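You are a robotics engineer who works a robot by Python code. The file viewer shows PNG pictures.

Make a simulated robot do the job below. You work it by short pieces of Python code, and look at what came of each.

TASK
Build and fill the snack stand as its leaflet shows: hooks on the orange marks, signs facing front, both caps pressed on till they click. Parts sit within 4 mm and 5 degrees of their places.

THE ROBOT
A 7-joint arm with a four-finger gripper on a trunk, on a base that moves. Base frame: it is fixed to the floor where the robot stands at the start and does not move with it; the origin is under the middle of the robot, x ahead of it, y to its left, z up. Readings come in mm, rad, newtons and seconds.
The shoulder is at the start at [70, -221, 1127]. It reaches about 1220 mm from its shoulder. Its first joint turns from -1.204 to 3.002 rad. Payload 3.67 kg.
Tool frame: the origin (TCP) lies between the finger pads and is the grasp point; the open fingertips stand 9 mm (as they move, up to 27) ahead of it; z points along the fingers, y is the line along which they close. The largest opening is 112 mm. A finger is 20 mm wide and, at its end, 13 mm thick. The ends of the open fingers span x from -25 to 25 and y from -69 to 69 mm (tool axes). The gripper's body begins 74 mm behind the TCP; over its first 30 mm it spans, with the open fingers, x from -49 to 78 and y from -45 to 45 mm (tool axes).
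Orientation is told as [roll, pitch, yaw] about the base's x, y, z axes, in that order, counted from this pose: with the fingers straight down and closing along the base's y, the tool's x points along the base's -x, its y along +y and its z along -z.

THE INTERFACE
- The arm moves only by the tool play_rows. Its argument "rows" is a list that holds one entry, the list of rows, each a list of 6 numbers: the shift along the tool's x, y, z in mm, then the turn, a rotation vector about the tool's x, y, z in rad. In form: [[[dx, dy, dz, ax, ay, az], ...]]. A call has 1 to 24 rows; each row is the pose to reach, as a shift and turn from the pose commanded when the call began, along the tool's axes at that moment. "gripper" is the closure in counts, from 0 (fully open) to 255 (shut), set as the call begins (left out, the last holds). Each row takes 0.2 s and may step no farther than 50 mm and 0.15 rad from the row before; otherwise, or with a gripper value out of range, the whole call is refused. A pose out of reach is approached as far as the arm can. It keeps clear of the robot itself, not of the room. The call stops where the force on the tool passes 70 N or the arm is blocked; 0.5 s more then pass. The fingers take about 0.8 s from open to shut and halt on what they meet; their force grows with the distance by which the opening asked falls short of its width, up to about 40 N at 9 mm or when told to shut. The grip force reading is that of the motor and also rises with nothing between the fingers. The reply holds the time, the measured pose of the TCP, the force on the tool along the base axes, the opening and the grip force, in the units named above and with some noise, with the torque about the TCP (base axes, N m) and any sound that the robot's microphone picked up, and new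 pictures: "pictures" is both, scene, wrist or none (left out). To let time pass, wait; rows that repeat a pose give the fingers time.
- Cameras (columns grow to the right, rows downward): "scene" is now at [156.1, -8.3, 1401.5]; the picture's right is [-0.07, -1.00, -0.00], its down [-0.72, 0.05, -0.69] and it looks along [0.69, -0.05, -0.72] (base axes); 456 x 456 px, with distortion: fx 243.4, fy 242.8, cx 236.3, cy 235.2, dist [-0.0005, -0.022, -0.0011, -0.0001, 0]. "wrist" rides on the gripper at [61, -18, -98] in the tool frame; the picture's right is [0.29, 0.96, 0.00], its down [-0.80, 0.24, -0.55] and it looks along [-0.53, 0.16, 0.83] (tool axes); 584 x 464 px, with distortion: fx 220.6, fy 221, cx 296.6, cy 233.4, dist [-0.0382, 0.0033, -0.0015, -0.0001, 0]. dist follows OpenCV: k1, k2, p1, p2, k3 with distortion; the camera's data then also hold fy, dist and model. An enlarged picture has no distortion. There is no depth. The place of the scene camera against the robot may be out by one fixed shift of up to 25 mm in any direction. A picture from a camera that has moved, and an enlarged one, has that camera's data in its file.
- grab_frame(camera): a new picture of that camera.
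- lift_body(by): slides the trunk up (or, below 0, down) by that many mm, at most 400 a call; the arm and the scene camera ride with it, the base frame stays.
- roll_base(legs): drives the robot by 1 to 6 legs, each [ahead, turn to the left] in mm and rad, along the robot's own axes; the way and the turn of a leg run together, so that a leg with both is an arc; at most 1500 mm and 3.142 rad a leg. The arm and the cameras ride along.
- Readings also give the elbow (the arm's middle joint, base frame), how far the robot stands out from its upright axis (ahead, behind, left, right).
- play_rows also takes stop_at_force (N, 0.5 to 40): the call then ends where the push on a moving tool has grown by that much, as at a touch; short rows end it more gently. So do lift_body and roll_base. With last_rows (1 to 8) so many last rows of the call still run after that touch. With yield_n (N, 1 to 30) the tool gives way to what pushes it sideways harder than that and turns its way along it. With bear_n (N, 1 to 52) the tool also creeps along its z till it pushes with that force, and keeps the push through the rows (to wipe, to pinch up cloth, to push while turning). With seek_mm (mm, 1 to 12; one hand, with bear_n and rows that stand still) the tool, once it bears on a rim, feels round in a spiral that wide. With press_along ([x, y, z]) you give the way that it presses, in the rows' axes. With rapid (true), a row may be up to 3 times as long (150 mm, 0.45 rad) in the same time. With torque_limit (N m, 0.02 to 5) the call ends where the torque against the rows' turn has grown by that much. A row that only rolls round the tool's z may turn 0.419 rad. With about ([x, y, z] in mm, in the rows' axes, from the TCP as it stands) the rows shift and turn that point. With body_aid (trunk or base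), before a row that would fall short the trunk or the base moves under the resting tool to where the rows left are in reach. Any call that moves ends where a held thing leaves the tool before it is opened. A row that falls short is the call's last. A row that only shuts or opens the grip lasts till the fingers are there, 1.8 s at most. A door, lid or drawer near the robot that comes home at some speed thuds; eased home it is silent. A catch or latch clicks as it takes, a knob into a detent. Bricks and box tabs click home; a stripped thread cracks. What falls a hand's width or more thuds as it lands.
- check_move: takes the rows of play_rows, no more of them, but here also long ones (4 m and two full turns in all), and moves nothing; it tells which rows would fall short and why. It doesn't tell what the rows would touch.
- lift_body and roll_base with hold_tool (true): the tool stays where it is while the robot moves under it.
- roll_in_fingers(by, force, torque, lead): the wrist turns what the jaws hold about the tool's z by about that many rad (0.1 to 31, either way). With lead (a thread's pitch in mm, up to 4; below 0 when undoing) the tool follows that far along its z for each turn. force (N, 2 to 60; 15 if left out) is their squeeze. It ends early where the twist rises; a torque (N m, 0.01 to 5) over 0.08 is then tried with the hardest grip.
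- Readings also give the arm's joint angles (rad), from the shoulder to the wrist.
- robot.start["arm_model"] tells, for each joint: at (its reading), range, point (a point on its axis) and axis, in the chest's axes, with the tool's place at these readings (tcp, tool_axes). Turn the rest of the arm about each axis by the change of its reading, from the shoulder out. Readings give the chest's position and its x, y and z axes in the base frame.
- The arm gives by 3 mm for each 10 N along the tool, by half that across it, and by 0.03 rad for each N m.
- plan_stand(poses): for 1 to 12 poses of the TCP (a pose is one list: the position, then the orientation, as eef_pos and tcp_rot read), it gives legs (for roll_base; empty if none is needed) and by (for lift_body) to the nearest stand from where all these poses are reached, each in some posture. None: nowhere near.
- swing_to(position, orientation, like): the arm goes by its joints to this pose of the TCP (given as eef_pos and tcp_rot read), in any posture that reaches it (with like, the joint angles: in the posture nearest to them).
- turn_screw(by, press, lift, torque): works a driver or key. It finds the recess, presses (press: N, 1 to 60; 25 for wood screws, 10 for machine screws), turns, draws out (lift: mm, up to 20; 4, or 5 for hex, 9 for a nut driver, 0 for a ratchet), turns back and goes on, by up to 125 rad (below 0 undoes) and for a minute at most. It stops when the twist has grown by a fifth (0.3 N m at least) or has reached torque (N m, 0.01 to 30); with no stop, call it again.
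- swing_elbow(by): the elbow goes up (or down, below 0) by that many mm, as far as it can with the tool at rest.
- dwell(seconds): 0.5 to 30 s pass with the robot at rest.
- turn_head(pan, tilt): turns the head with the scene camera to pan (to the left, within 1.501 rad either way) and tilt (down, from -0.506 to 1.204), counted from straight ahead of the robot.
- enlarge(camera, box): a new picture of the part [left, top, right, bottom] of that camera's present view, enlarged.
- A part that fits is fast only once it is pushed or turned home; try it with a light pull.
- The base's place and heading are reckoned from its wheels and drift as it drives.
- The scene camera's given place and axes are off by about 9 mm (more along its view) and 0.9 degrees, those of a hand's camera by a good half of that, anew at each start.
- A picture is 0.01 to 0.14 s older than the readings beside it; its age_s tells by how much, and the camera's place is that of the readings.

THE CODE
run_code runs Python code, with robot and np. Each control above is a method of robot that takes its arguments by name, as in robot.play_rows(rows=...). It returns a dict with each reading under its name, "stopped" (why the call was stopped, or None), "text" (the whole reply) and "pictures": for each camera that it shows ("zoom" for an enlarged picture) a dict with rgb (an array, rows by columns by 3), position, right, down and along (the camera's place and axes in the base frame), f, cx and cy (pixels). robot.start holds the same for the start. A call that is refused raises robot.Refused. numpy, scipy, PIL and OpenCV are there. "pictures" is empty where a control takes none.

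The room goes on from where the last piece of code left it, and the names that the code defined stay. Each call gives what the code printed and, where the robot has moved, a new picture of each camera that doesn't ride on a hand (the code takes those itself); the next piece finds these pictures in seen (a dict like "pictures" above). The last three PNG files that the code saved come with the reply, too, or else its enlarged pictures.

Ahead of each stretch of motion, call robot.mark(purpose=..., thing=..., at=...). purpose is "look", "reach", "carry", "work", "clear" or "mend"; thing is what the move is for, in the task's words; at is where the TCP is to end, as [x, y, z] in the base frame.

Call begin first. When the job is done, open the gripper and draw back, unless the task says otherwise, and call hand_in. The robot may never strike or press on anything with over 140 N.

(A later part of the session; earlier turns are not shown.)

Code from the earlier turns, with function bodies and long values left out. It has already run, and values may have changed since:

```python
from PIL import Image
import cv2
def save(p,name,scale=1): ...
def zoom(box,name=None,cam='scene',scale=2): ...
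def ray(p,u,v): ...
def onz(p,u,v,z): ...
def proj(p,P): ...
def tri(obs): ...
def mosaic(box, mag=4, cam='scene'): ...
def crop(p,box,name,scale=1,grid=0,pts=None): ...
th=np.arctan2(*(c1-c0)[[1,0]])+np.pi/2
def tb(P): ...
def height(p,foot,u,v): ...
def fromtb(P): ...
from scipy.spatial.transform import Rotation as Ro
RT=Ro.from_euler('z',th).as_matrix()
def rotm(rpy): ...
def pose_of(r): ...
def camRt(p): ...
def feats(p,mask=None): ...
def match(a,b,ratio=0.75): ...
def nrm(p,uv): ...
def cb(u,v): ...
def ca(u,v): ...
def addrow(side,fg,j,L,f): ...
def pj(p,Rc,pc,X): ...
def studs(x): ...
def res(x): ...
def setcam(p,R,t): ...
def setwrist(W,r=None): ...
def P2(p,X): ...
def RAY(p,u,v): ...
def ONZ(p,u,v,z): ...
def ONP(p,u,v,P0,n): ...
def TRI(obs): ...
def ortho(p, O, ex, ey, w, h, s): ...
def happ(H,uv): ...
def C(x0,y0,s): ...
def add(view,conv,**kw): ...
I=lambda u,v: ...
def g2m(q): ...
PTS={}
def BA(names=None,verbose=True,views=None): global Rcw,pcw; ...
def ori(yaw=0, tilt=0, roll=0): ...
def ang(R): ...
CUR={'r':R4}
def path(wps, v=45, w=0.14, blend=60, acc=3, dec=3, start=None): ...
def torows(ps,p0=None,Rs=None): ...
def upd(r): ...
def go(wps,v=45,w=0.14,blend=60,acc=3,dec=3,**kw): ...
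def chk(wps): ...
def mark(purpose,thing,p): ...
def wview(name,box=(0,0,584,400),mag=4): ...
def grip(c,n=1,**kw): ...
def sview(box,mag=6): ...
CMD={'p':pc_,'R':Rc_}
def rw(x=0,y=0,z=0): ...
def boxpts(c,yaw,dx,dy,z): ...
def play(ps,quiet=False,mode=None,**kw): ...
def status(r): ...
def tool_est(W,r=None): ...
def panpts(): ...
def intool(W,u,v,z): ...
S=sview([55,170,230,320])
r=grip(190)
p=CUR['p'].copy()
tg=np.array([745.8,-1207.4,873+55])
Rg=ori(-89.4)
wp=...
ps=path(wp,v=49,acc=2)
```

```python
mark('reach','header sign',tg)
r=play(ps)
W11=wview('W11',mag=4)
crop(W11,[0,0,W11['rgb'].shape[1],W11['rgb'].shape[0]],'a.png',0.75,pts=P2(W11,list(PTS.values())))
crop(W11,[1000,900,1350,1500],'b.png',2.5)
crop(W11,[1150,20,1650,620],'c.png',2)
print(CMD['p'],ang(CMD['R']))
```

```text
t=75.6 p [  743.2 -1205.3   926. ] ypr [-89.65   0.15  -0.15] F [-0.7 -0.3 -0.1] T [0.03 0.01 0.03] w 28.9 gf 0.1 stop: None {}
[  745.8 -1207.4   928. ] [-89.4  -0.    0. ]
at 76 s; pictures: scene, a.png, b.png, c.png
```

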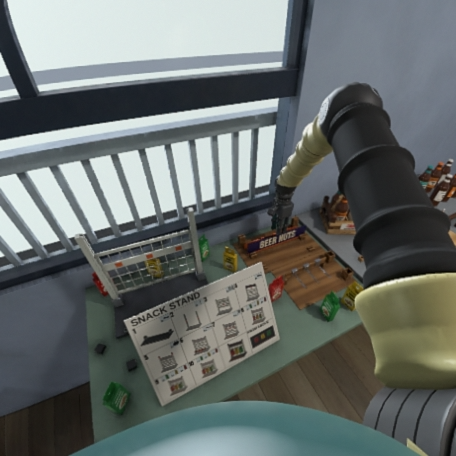

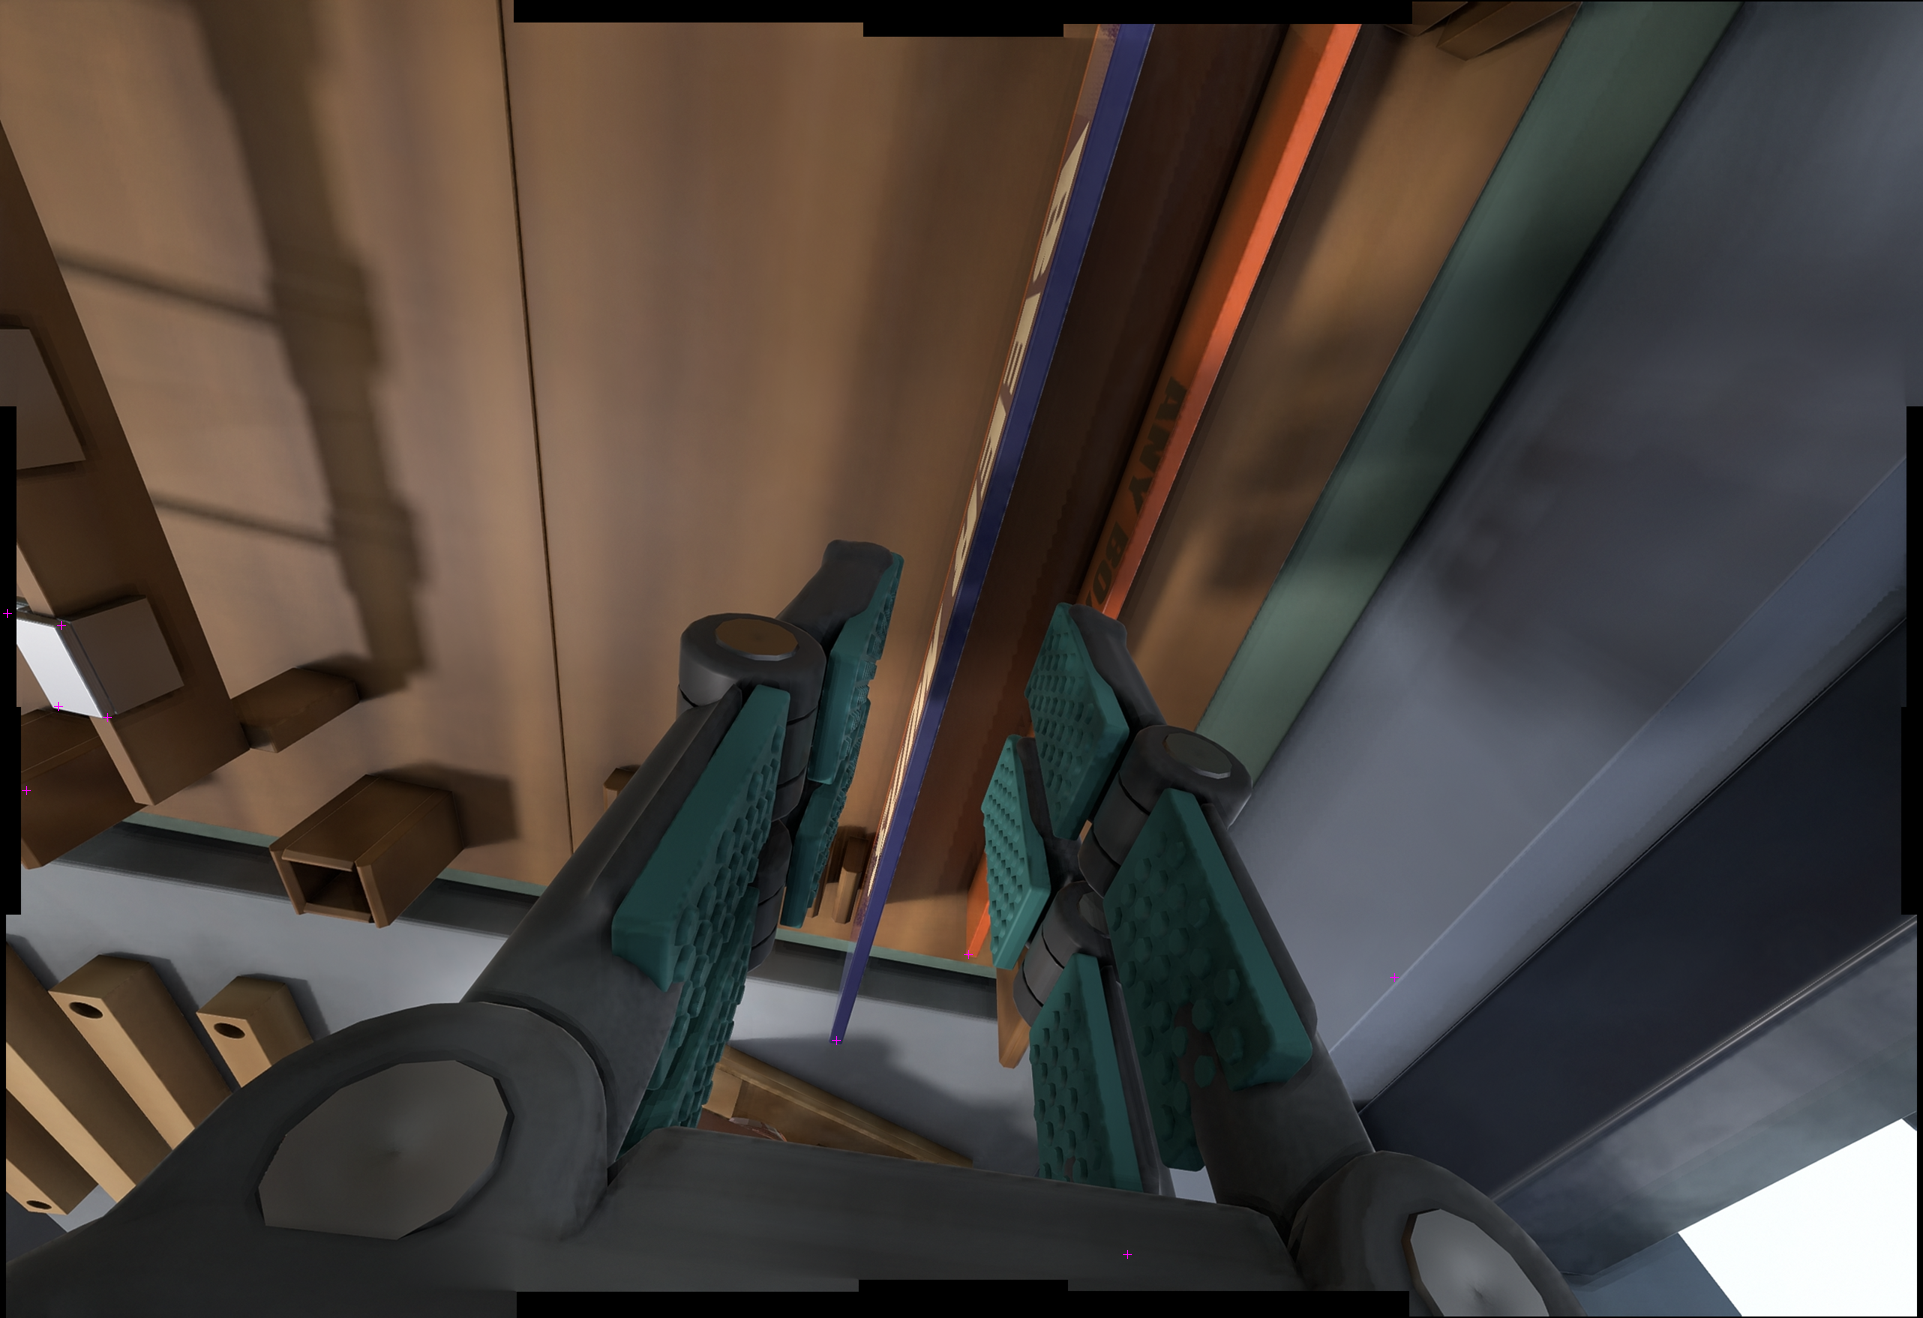

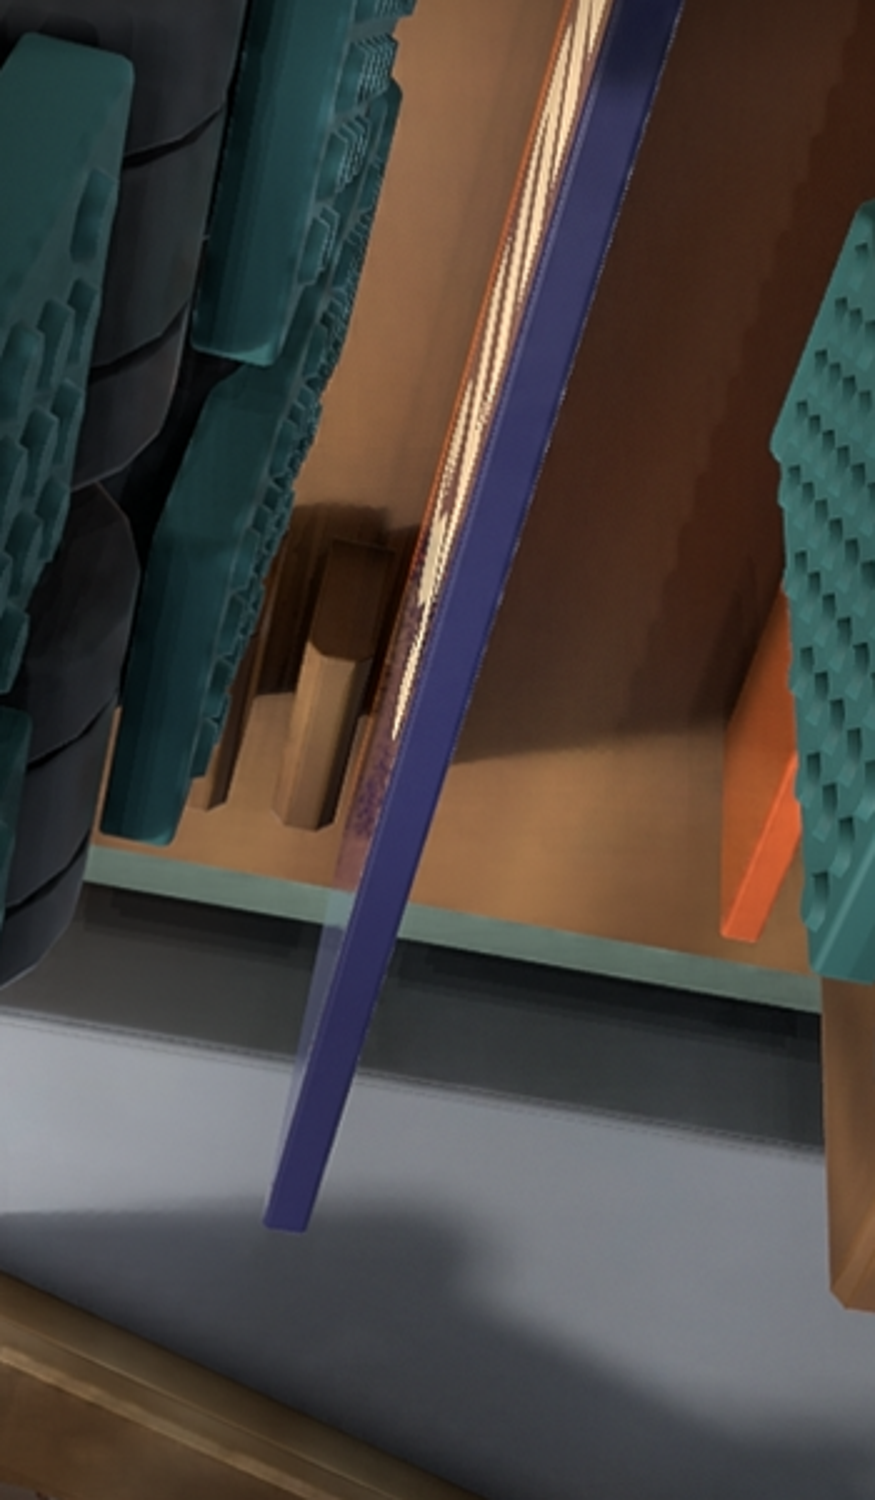

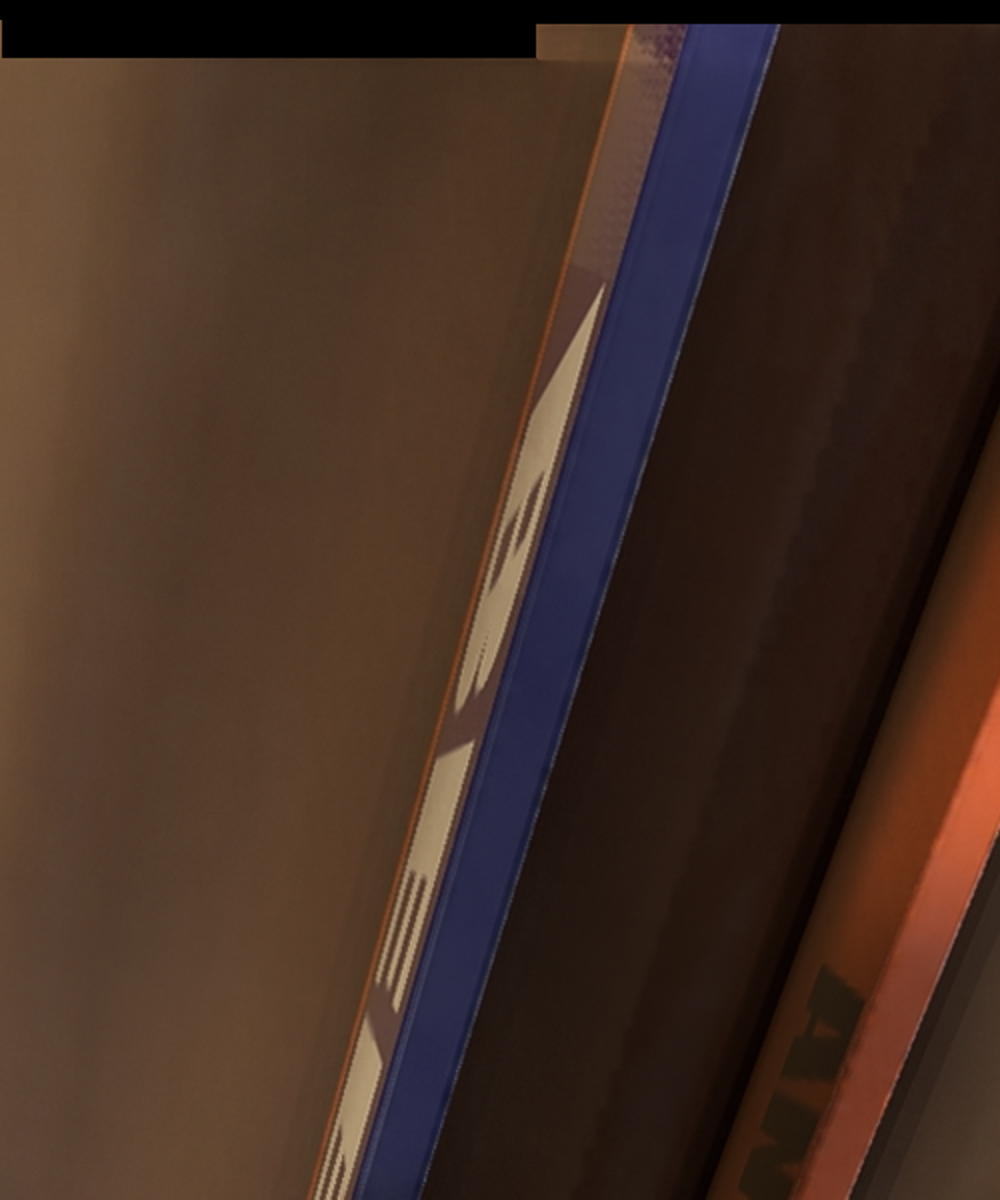

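```python
a=C(1000,900,2.5);b=C(1150,20,2)
add('W11',a,hdTR=(264,1226),stTR=(722,936));BA(verbose=False)
zt=872.8
q=np.array([ONZ(W11,*a(*u),zt) for u in [(264,1226),(305,1232),(615,0),(683,0)]]+[ONZ(W11,*b(*u),zt) for u in [(690,25),(781,25),(352,1198),(423,1198)]]);print(q)
m=(q[0::2]+q[1::2])/2;k=np.polyfit(m[:,1],m[:,0],1);print('yaw',-np.degrees(k[0]),'X',np.polyval(k,-1207.4))
print('bottom',ONZ(W11,*b(627,25),803),ONZ(W11,*b(307,1198),803))
print({n:PTS[n].round(1) for n in ('hdTL','hdTR','stTL','stTR')})
print('strip',[ONZ(W11,*q_,837.5).round(1) for q_ in (a(722,936),a(756,941),(1335/.75,24/.75),(1362/.75,24/.75))])
```

```text
[[  743.356 -1369.578   872.8  ]
 [  747.879 -1369.363   872.8  ]
 [  742.147 -1214.399   872.8  ]
 [  746.879 -1212.96    872.8  ]
 [  741.341 -1101.198   872.8  ]
 [  746.284 -1099.691   872.8  ]
 [  741.708 -1165.29    872.8  ]
 [  746.877 -1163.717   872.8  ]]
yaw 0.3809246620625221 X 744.5280932480163
bottom [  741.047 -1082.406   803.   ] [  741.806 -1177.147   803.   ]
{'hdTL': array([  741.8, -1046.5,   873.2]), 'hdTR': array([  743.5, -1367.7,   874.1]), 'stTL': array([  781.9, -1049.3,   838.1]), 'stTR': array([  789.4, -1349.2,   837.6])}
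strip [array([  789.6, -1349.5,   837.5]), array([  793.8, -1349.1,   837.5]), array([  782.2, -1079.2,   837.5]), array([  787.1, -1077.7,   837.5])]
at 76 s; pictures: none, as the robot has not moved
```

```python
tg=np.array([744.1,-1206.5,877]);Rg=ori(-89.6)
mark('reach','header sign',tg)
r=go((tg,Rg),v=25,acc=2)
r=grip(255)
HD={'p':CUR['p'].copy(),'R':CUR['R'].copy()}
HD['c']=HD['R'].T@(np.array([744.5,-1207.3,873.3])-HD['p']);HD['c'][1]=0;print(HD['c'])
p=CUR['p'].copy();Rt=ori(-92.2)
hover=np.array([708.3,-640.3,1172+70+10])-Rt@HD['c']+[1.3,-2.3,1];print(hover)
wp=[(p+[0,0,70],CUR['R'],30),(np.array([738,-1120,1230]),ori(-90),120),(np.array([712,-760,1295]),ori(-92),100),(hover+[0,0,28],Rt,25),(hover,Rt)]
ps=path(wp,v=47,acc=3);print([(q[0].round(0).tolist()) for q in ps])
```

```text
t=76.7 p [  743.6 -1205.9   878.3] ypr [-89.66   0.19  -0.13] F [ 1.1 -0.2  0. ] T [ 0.01 -0.01 -0.01] w 28.9 gf 0.2 stop: None {}
t=77.5 p [  744.7 -1206.5   878.9] ypr [-89.64   0.15  -0.17] F [-0.4  0.7  0.4] T [-0.06  0.01 -0.03] w 5.4 gf 38.5 stop: None {'mean force': [0.32, 0.0, -0.02]}
[-0.762  0.     5.578]
[ 709.629 -641.838 1258.578]
[[745.0, -1207.0, 895.0], [745.0, -1206.0, 926.0], [744.0, -1199.0, 972.0], [743.0, -1186.0, 1017.0], [742.0, -1172.0, 1062.0], [741.0, -1158.0, 1107.0], [740.0, -1141.0, 1150.0], [738.0, -1116.0, 1190.0], [735.0, -1081.0, 1221.0], [732.0, -1039.0, 1241.0], [729.0, -994.0, 1253.0], [726.0, -948.0, 1261.0], [722.0, -902.0, 1269.0], [719.0, -856.0, 1278.0], [716.0, -810.0, 1285.0], [713.0, -763.0, 1290.0], [711.0, -716.0, 1291.0], [710.0, -669.0, 1289.0], [710.0, -644.0, 1274.0], [710.0, -642.0, 1259.0]]
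at 78 s; pictures: scene
```

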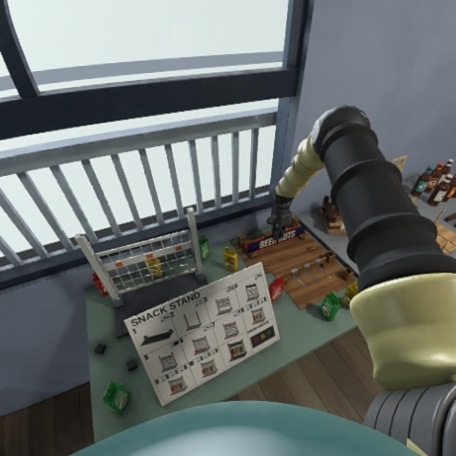

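```python
wp=[(p+[0,0,70],CUR['R'],30),(np.array([738,-1130,1275]),ori(-90),120),(np.array([712,-760,1295]),ori(-92),100),(hover+[0,0,28],Rt,25),(hover-[0,0,4],Rt)]
mark('carry','header sign',hover)
r=go(wp,v=47,acc=3)
S=sview([55,135,230,260]);crop(S,[100,550,220,670],'a.png',7);crop(S,[760,400,880,520],'b.png',7);save(S,'c.png',1.3)
print(CMD['p'])
```

```text
t=82.1 p [ 710.5 -638.4 1254.6] ypr [-92.24  -0.03  -0.25] F [ 0.2 -0.8 -0.7] T [-0.01  0.01 -0.01] w 5.4 gf 38.5 stop: None {}
[ 709.629 -641.838 1254.578]
at 82 s; pictures: scene, a.png, b.png, c.png
```

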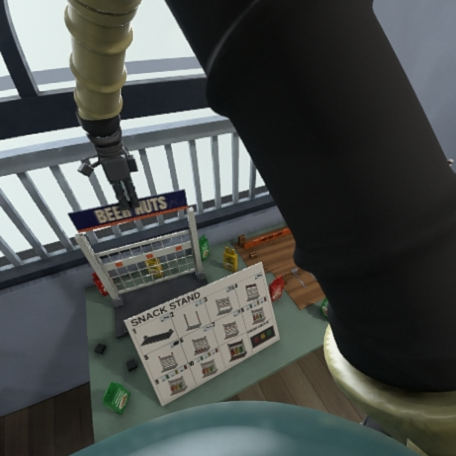

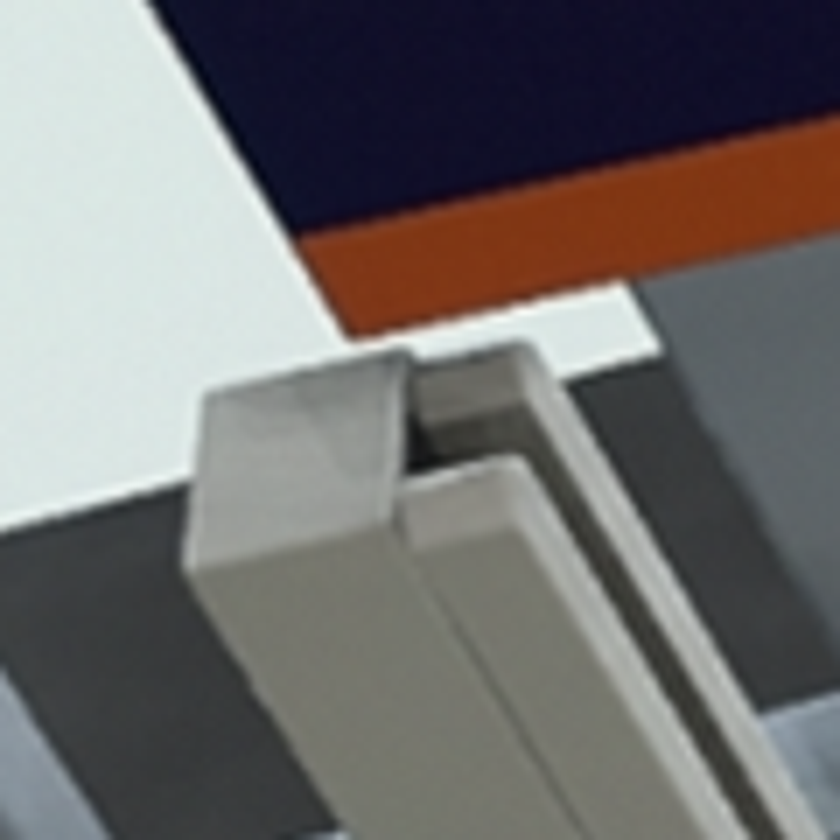

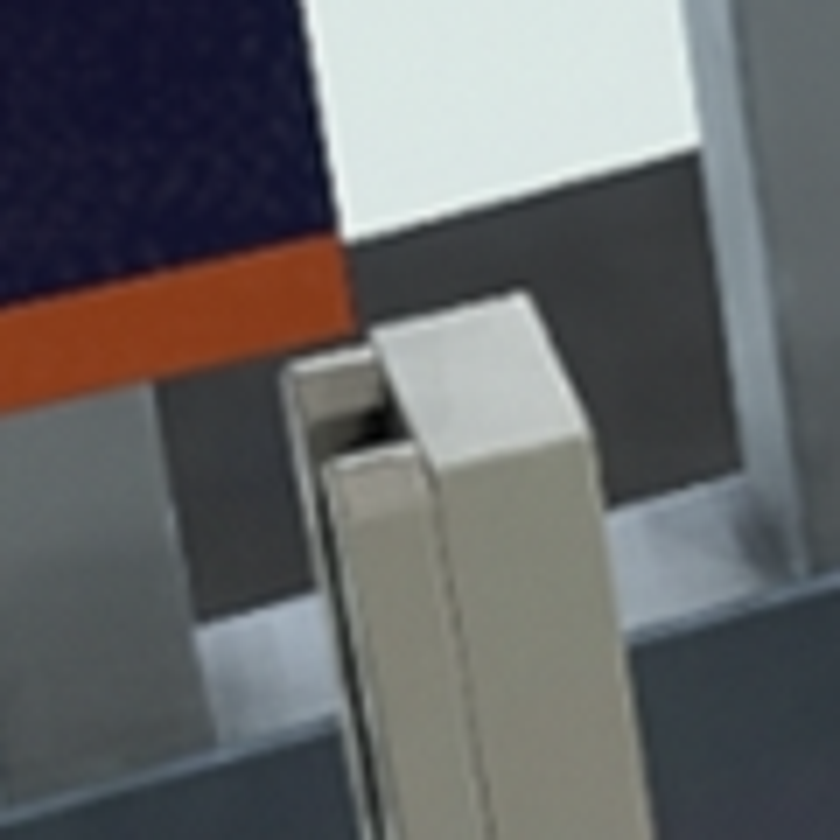

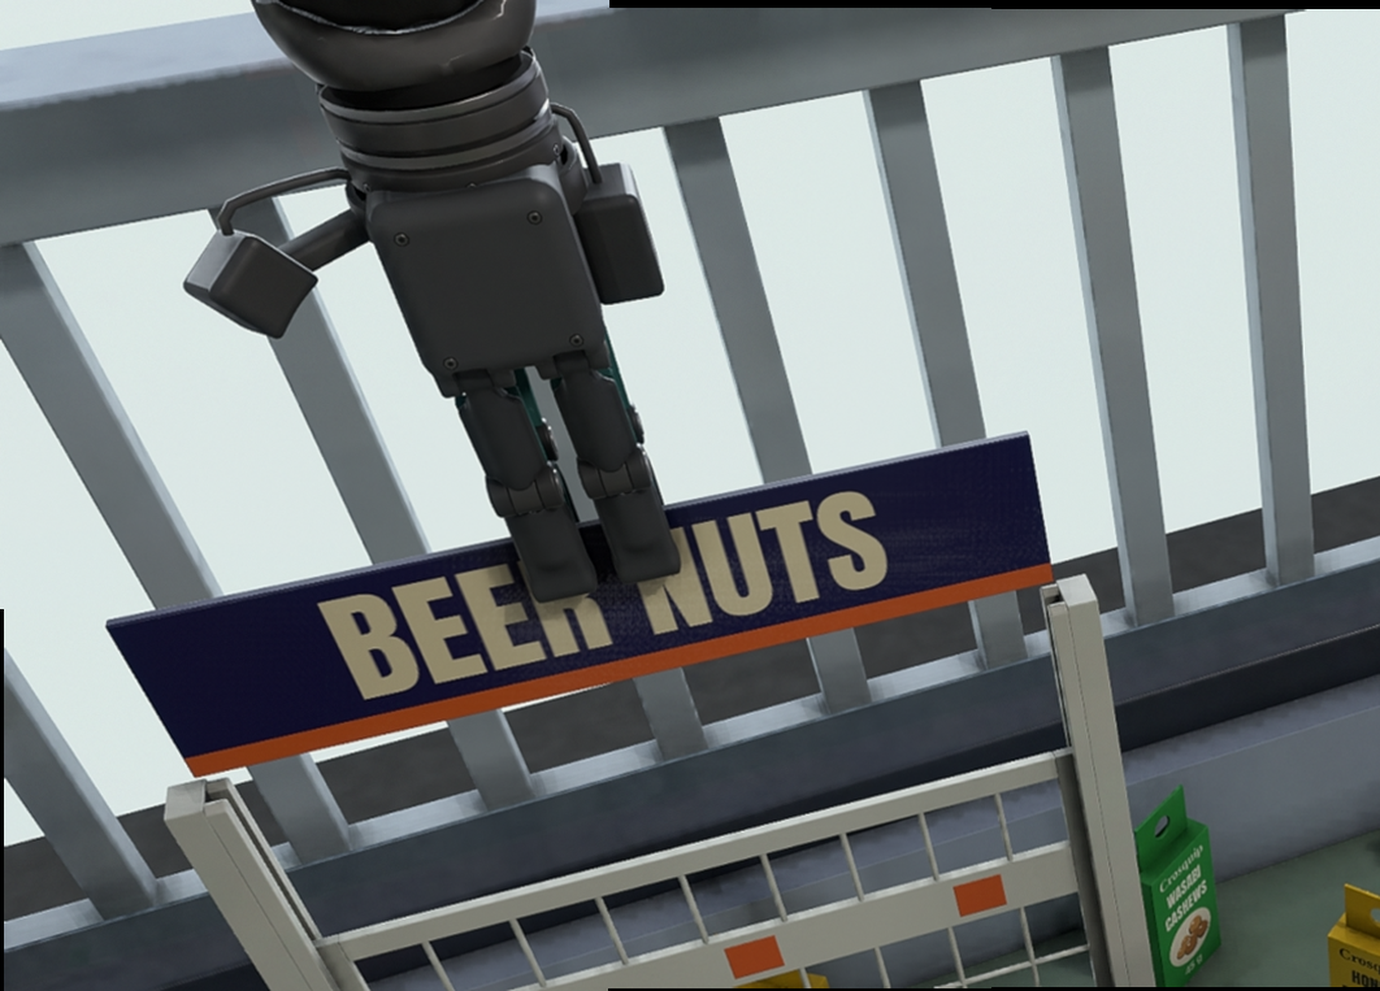

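```python
a=C(100,550,7);b=C(760,400,7)
PL=np.array([ONZ(S,*a(*u),1172) for u in [(186,570),(203,394),(393,521),(410,350)]]);PR=np.array([ONZ(S,*b(*u),1172) for u in [(592,433),(526,291),(440,472),(370,328)]])
print(PL,PR,sep='\n')
n=CUR['R'][:,1];P0=CUR['p']-2.5*n
print('header',[ONP(S,*q,P0,n).round(1) for q in (a(349,341),b(356,330),(106/1.3,628/1.3),(1029/1.3,437/1.3))])
print('panel top',[ONP(S,u/1.3,v/1.3,[705.8,-640.3,0],rw(z=-2.1)@[1,0,0]).round(1) for u,v in ((334,945),(1057,762))])
W=wview(None,box=(280,0,426,116),mag=4);save(W,'a.png',2)
```

```text
[[ 707.94  -463.89  1172.   ]
 [ 727.119 -464.395 1172.   ]
 [ 707.462 -476.63  1172.   ]
 [ 726.159 -477.385 1172.   ]]
[[ 694.433 -814.513 1172.   ]
 [ 714.414 -815.258 1172.   ]
 [ 694.515 -802.37  1172.   ]
 [ 714.791 -802.693 1172.   ]]
header [array([ 714. , -478.1, 1182.7]), array([ 701.4, -799.1, 1181.9]), array([ 714.2, -478.5, 1251.7]), array([ 701.7, -799. , 1250.8])]
panel top [array([ 711.3, -491.2, 1089.1]), array([ 700.4, -786.9, 1086.5])]
at 82 s; pictures: a.png
```

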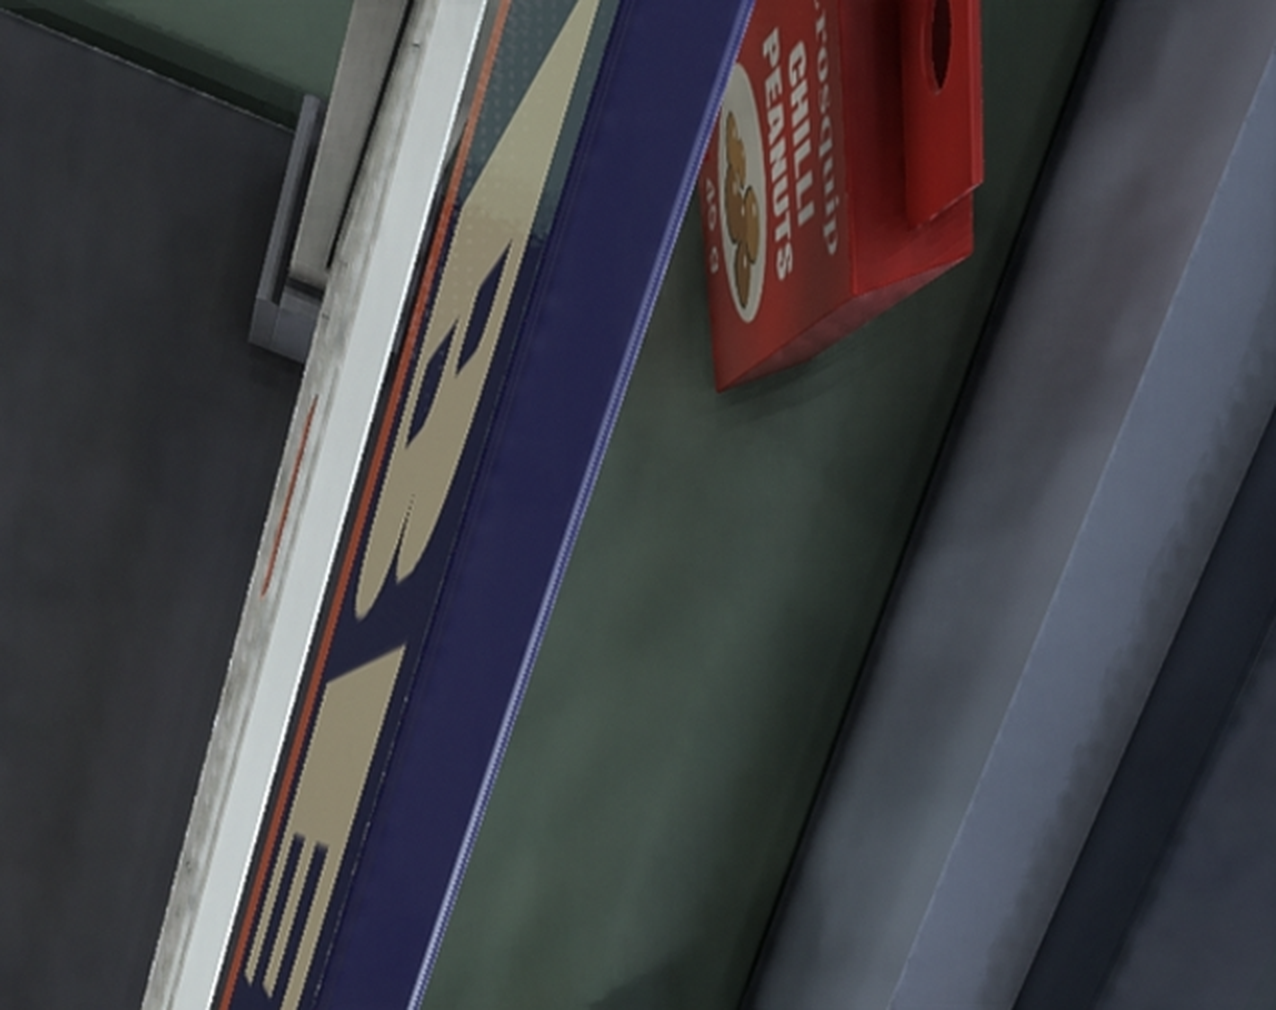

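```python
c=C(0,0,2)
print('grid top edges',[ONZ(W,*c(*u),1087).round(1) for u in ((432,5),(482,5),(165,1005),(210,1005))])
print('header bottom front',[ONZ(W,*c(*u),1179).round(1) for u in ((503,5),(217,1005))])
r=go((CUR['p']+[-2.6,-1.3,-5.5],CUR['R']),v=10,acc=1,dec=1)
S=sview([55,135,230,260]);crop(S,[100,550,220,670],'a.png',7);crop(S,[760,400,880,520],'b.png',7)
W=wview(None,box=(280,0,426,116),mag=4);save(W,'c.png',2)
```

```text
grid top edges [array([ 711.3, -505.2, 1087. ]), array([ 716.3, -503.9, 1087. ]), array([ 707.3, -599.3, 1087. ]), array([ 713. , -597.9, 1087. ])]
header bottom front [array([ 712.3, -529.2, 1179. ]), array([ 709.4, -590.2, 1179. ])]
t=82.8 p [ 708.6 -640.2 1250.3] ypr [-92.26   0.01  -0.19] F [-0.2  0.1  0. ] T [-0.03  0.03 -0.01] w 5.4 gf 38.3 stop: None {}
at 83 s; pictures: scene, a.png, b.png, c.png
```

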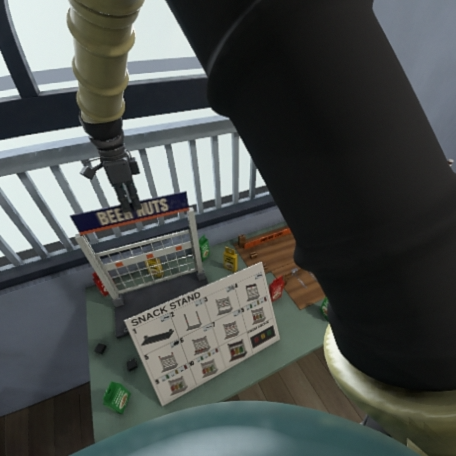

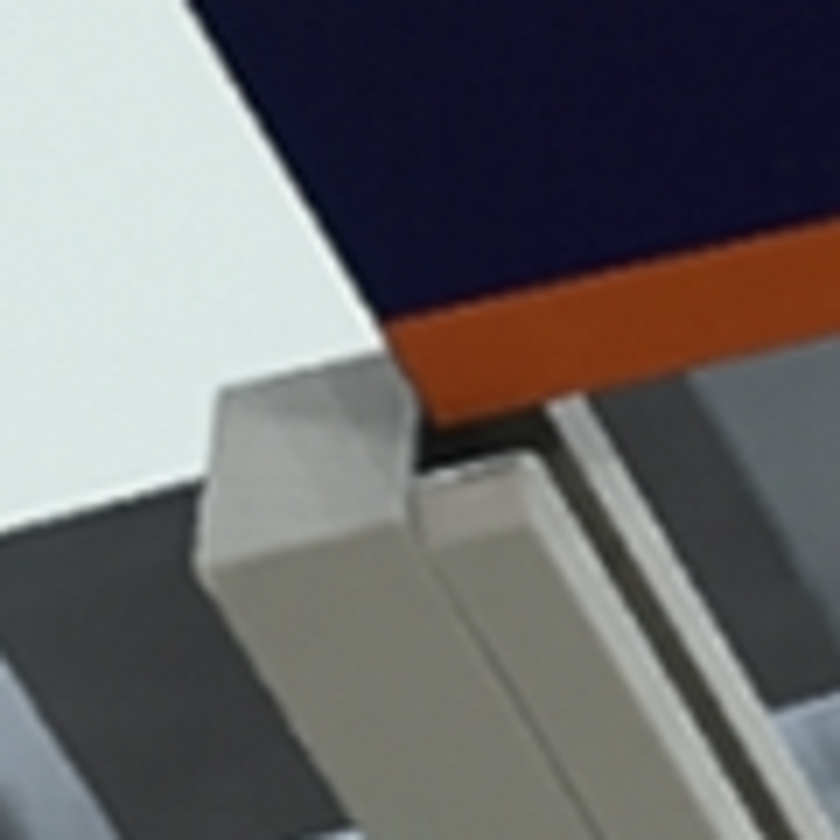

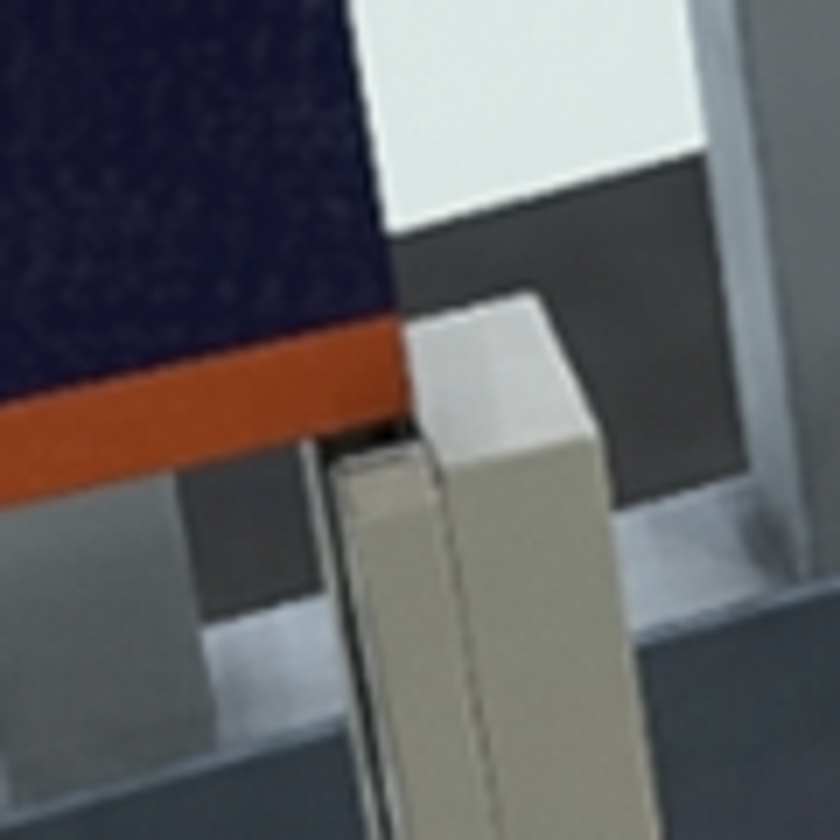

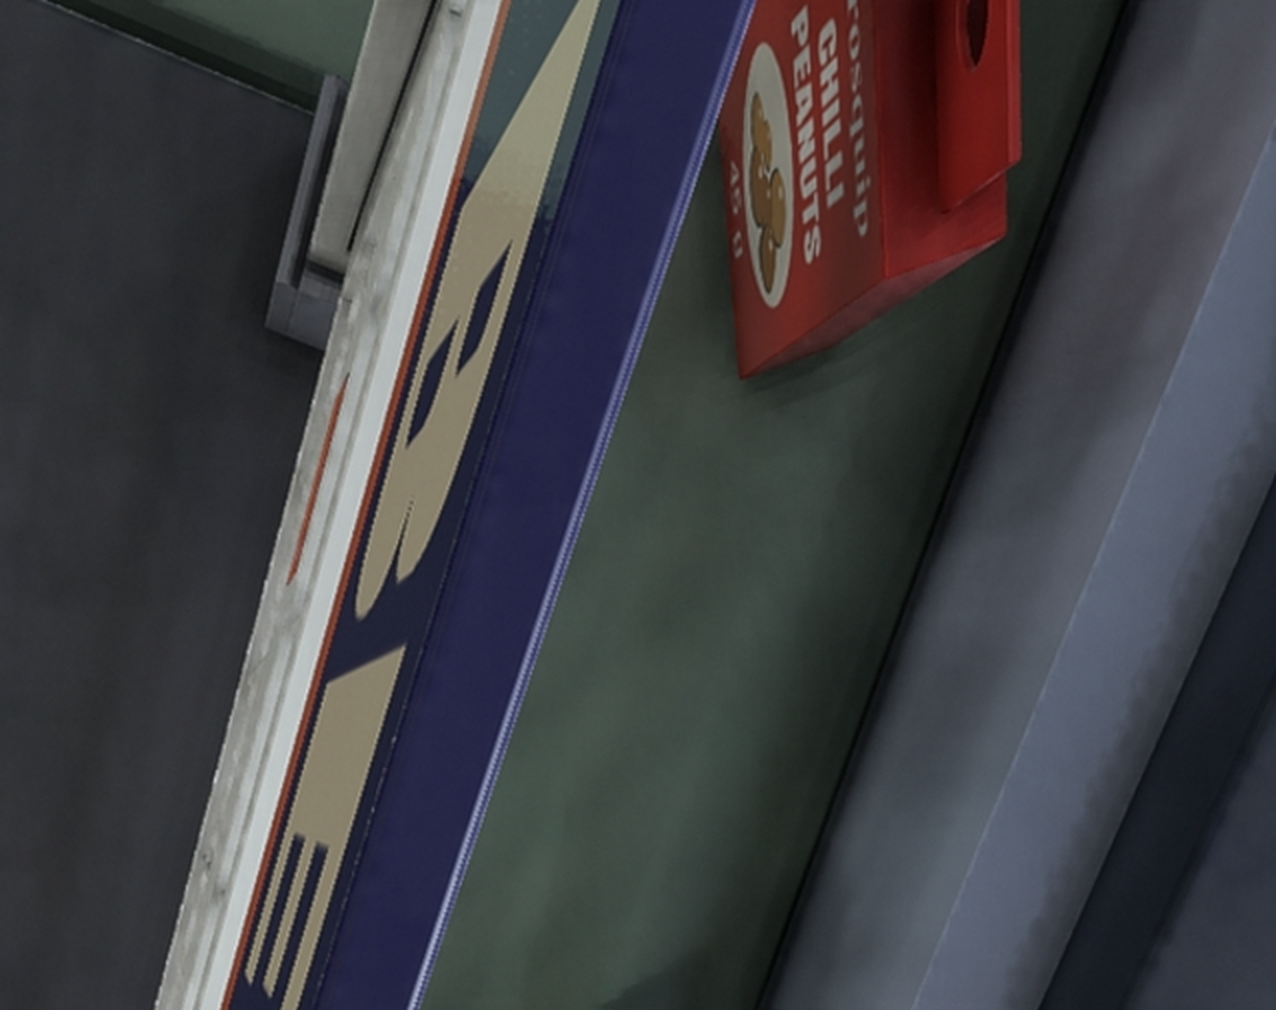

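```python
p=CUR['p'].copy()
mark('carry','header sign',[p[0],p[1],1162.6])
r=go([(p+[0,0.7,-4],CUR['R'],2),(p+[0,0.7,-97],CUR['R'])],v=6,acc=1,dec=0,stop_at_force=6)
S=sview([55,160,230,300]);save(S,'c.png',1.5)
```

```text
t=87.1 p [ 706.3 -639.2 1163.6] ypr [-92.19   0.03  -0.25] F [ 0.5 -0.6  0.9] T [ 0.09 -0.05 -0.02] w 5.4 gf 38.5 stop: stopped in row 17: the force on the tool changed by as much as was asked; the commanded po {}
at 87 s; pictures: scene, c.png
```

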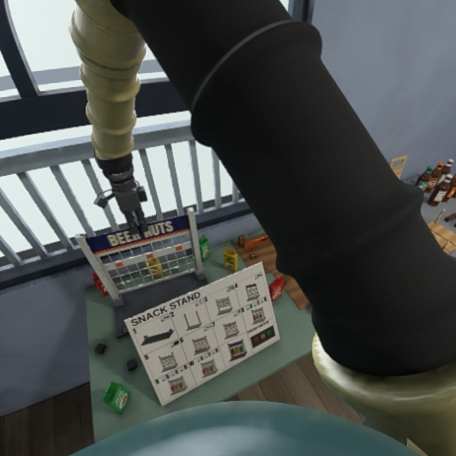

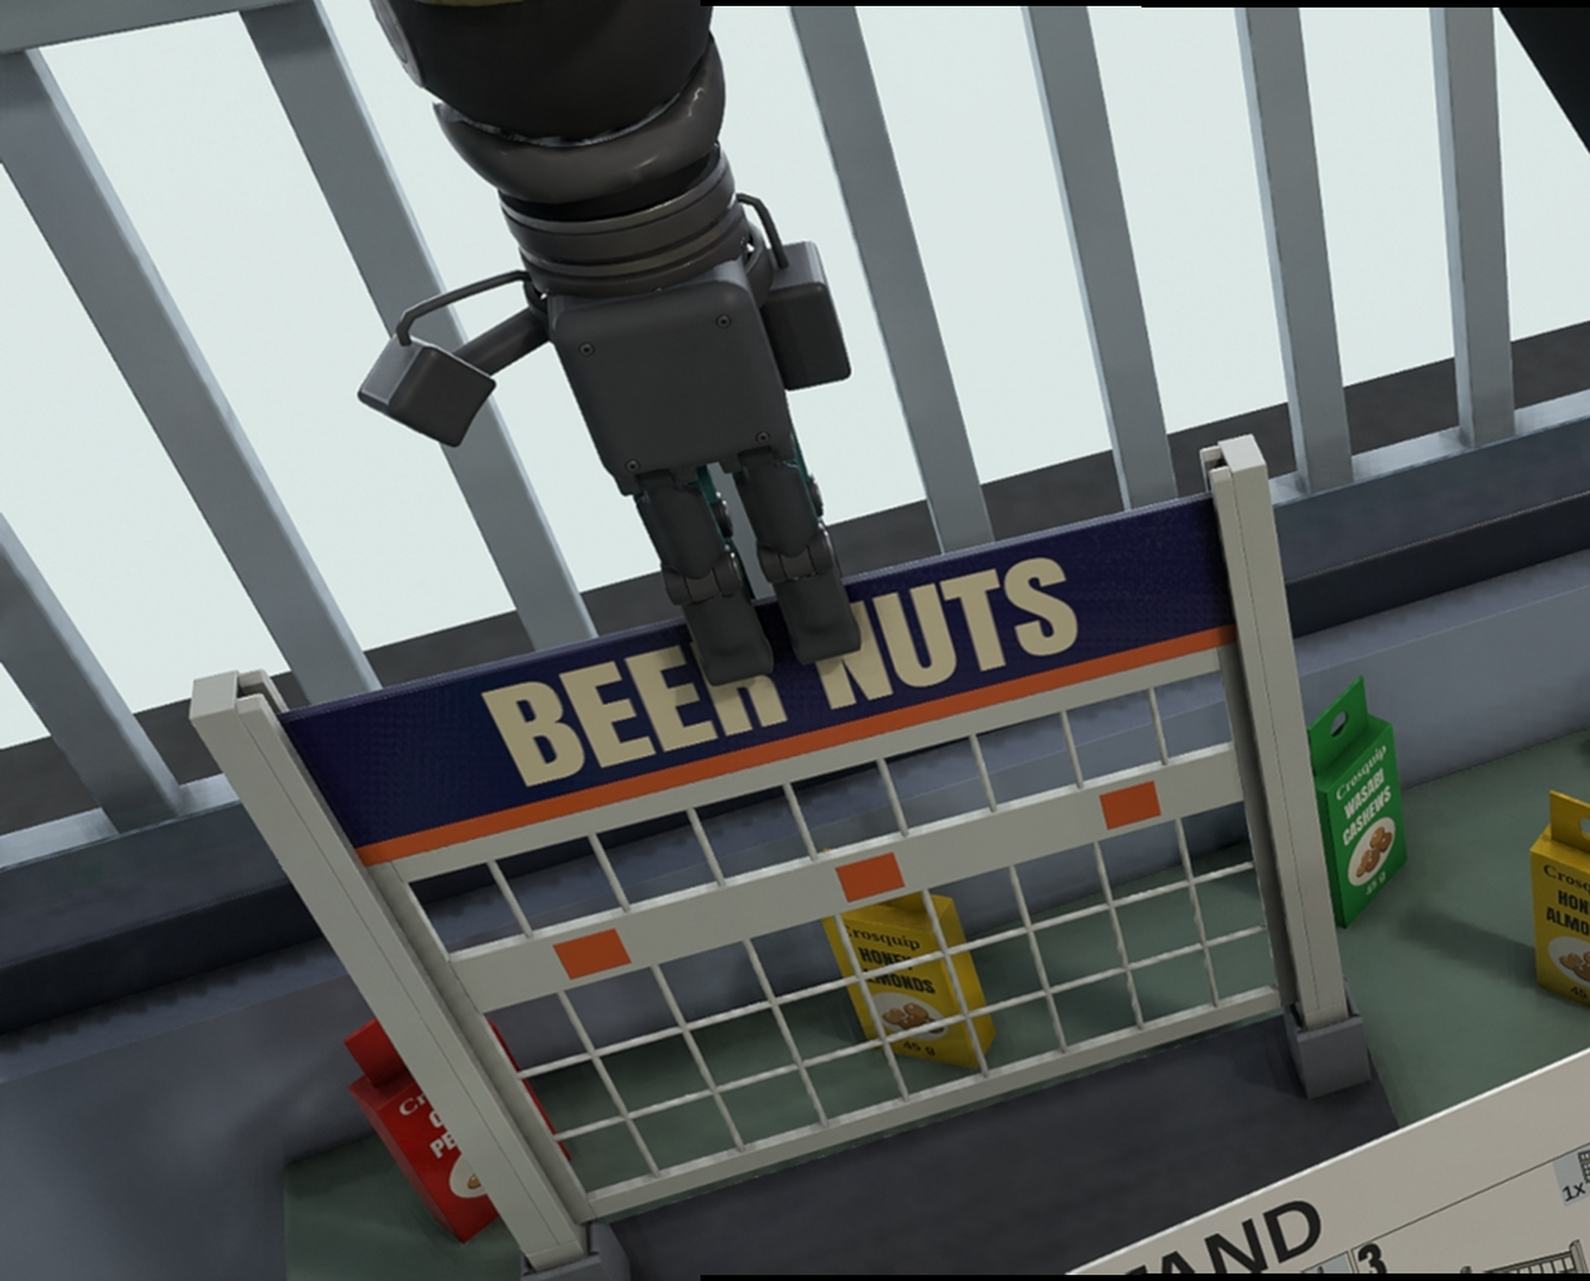

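```python
SH=sview([70,20,230,260],mag=5)
p,R=CUR['p'],CUR['R']
# side view of the hand: tool plane y=0
im,Hh=ortho(SH,p+R@[160,0,-420],-R[:,0],R[:,2],800,920,0.5)
for x in range(-200,161,20):
    X=int((160-x)*2);cv2.line(im,(X,905),(X,919),(255,255,0),1);cv2.putText(im,str(x),(X-12,900),0,0.33,(255,0,0),1)
for z in range(-420,40,20):
    Y=int((z+420)*2);cv2.line(im,(0,Y),(10,Y),(255,255,0),1);cv2.putText(im,str(z),(12,Y+4),0,0.35,(255,0,0),1)
Image.fromarray(im).resize((1200,1380),Image.BICUBIC).save('a.png')
AM=robot.start['arm_model']
PT=np.array(AM['point'],float);AX=np.array(AM['axis'],float);AX/=np.linalg.norm(AX,axis=1)[:,None];Q0=np.array(AM['at']);QR=np.array(AM['range'])
TA=np.array(AM['tool_axes'],float).T;TP=np.array(AM['tcp'],float)
def chest(r): return RT.T@np.array(r['chest position']),RT.T@np.array(r['chest axes']).T
CH=(RT.T@np.array([378.5,-509,1386.7]),rw(z=np.degrees(0.762-th)))
def fk(q,ch=None):
    c,Rc=ch or CH
    R=np.eye(3);t=np.zeros(3);pts=[];axs=[]
    for i in range(7):
        pts.append(R@PT[i]+t);axs.append(R@AX[i])
        Ri=Ro.from_rotvec(AX[i]*(q[i]-Q0[i])).as_matrix()
        t=R@(PT[i]-Ri@PT[i])+t;R=R@Ri
    return c+Rc@(R@TP+t),Rc@R@TA,c+np.array(pts)@Rc.T,np.array(axs)@Rc.T
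q=np.array(r['joint angles']);f=fk(q);print(q,f[0],ang(f[1]),CUR['p']);print(f[2]);print(RT.T@np.array(r['elbow']))
crop(SH,[0,0,SH['rgb'].shape[1],SH['rgb'].shape[0]],'b.png',1,pts=P2(SH,f[2][3:]))
SF=robot.grab_frame(camera='scene')['pictures']['scene']
print(np.linalg.norm(PT[3]-PT[1]),np.linalg.norm(PT[5]-PT[3]),np.linalg.norm(np.cross(PT[3]-PT[4],AX[4])),np.linalg.norm(np.cross(PT[3]-PT[2],AX[2])))
```

```text
[ 2.351 -0.229  0.188  1.59   0.035 -0.738  1.869] [ 706.506 -639.098 1163.748] [-92.244   0.087  -0.093] [ 706.344 -639.214 1163.635]
[[ -14.949 -765.137 1386.8  ]
 [ -15.723 -850.433 1386.888]
 [  92.598 -816.021 1493.799]
 [ 369.527 -729.232 1716.444]
 [ 495.023 -694.713 1627.133]
 [ 706.929 -638.806 1385.247]
 [ 706.818 -638.873 1330.247]]
[ 371.554 -728.535 1713.6  ]
521.2647407987615 481.36108068683745 36.53551649180411 36.583086564243
at 87 s; pictures: a.png, b.png
```

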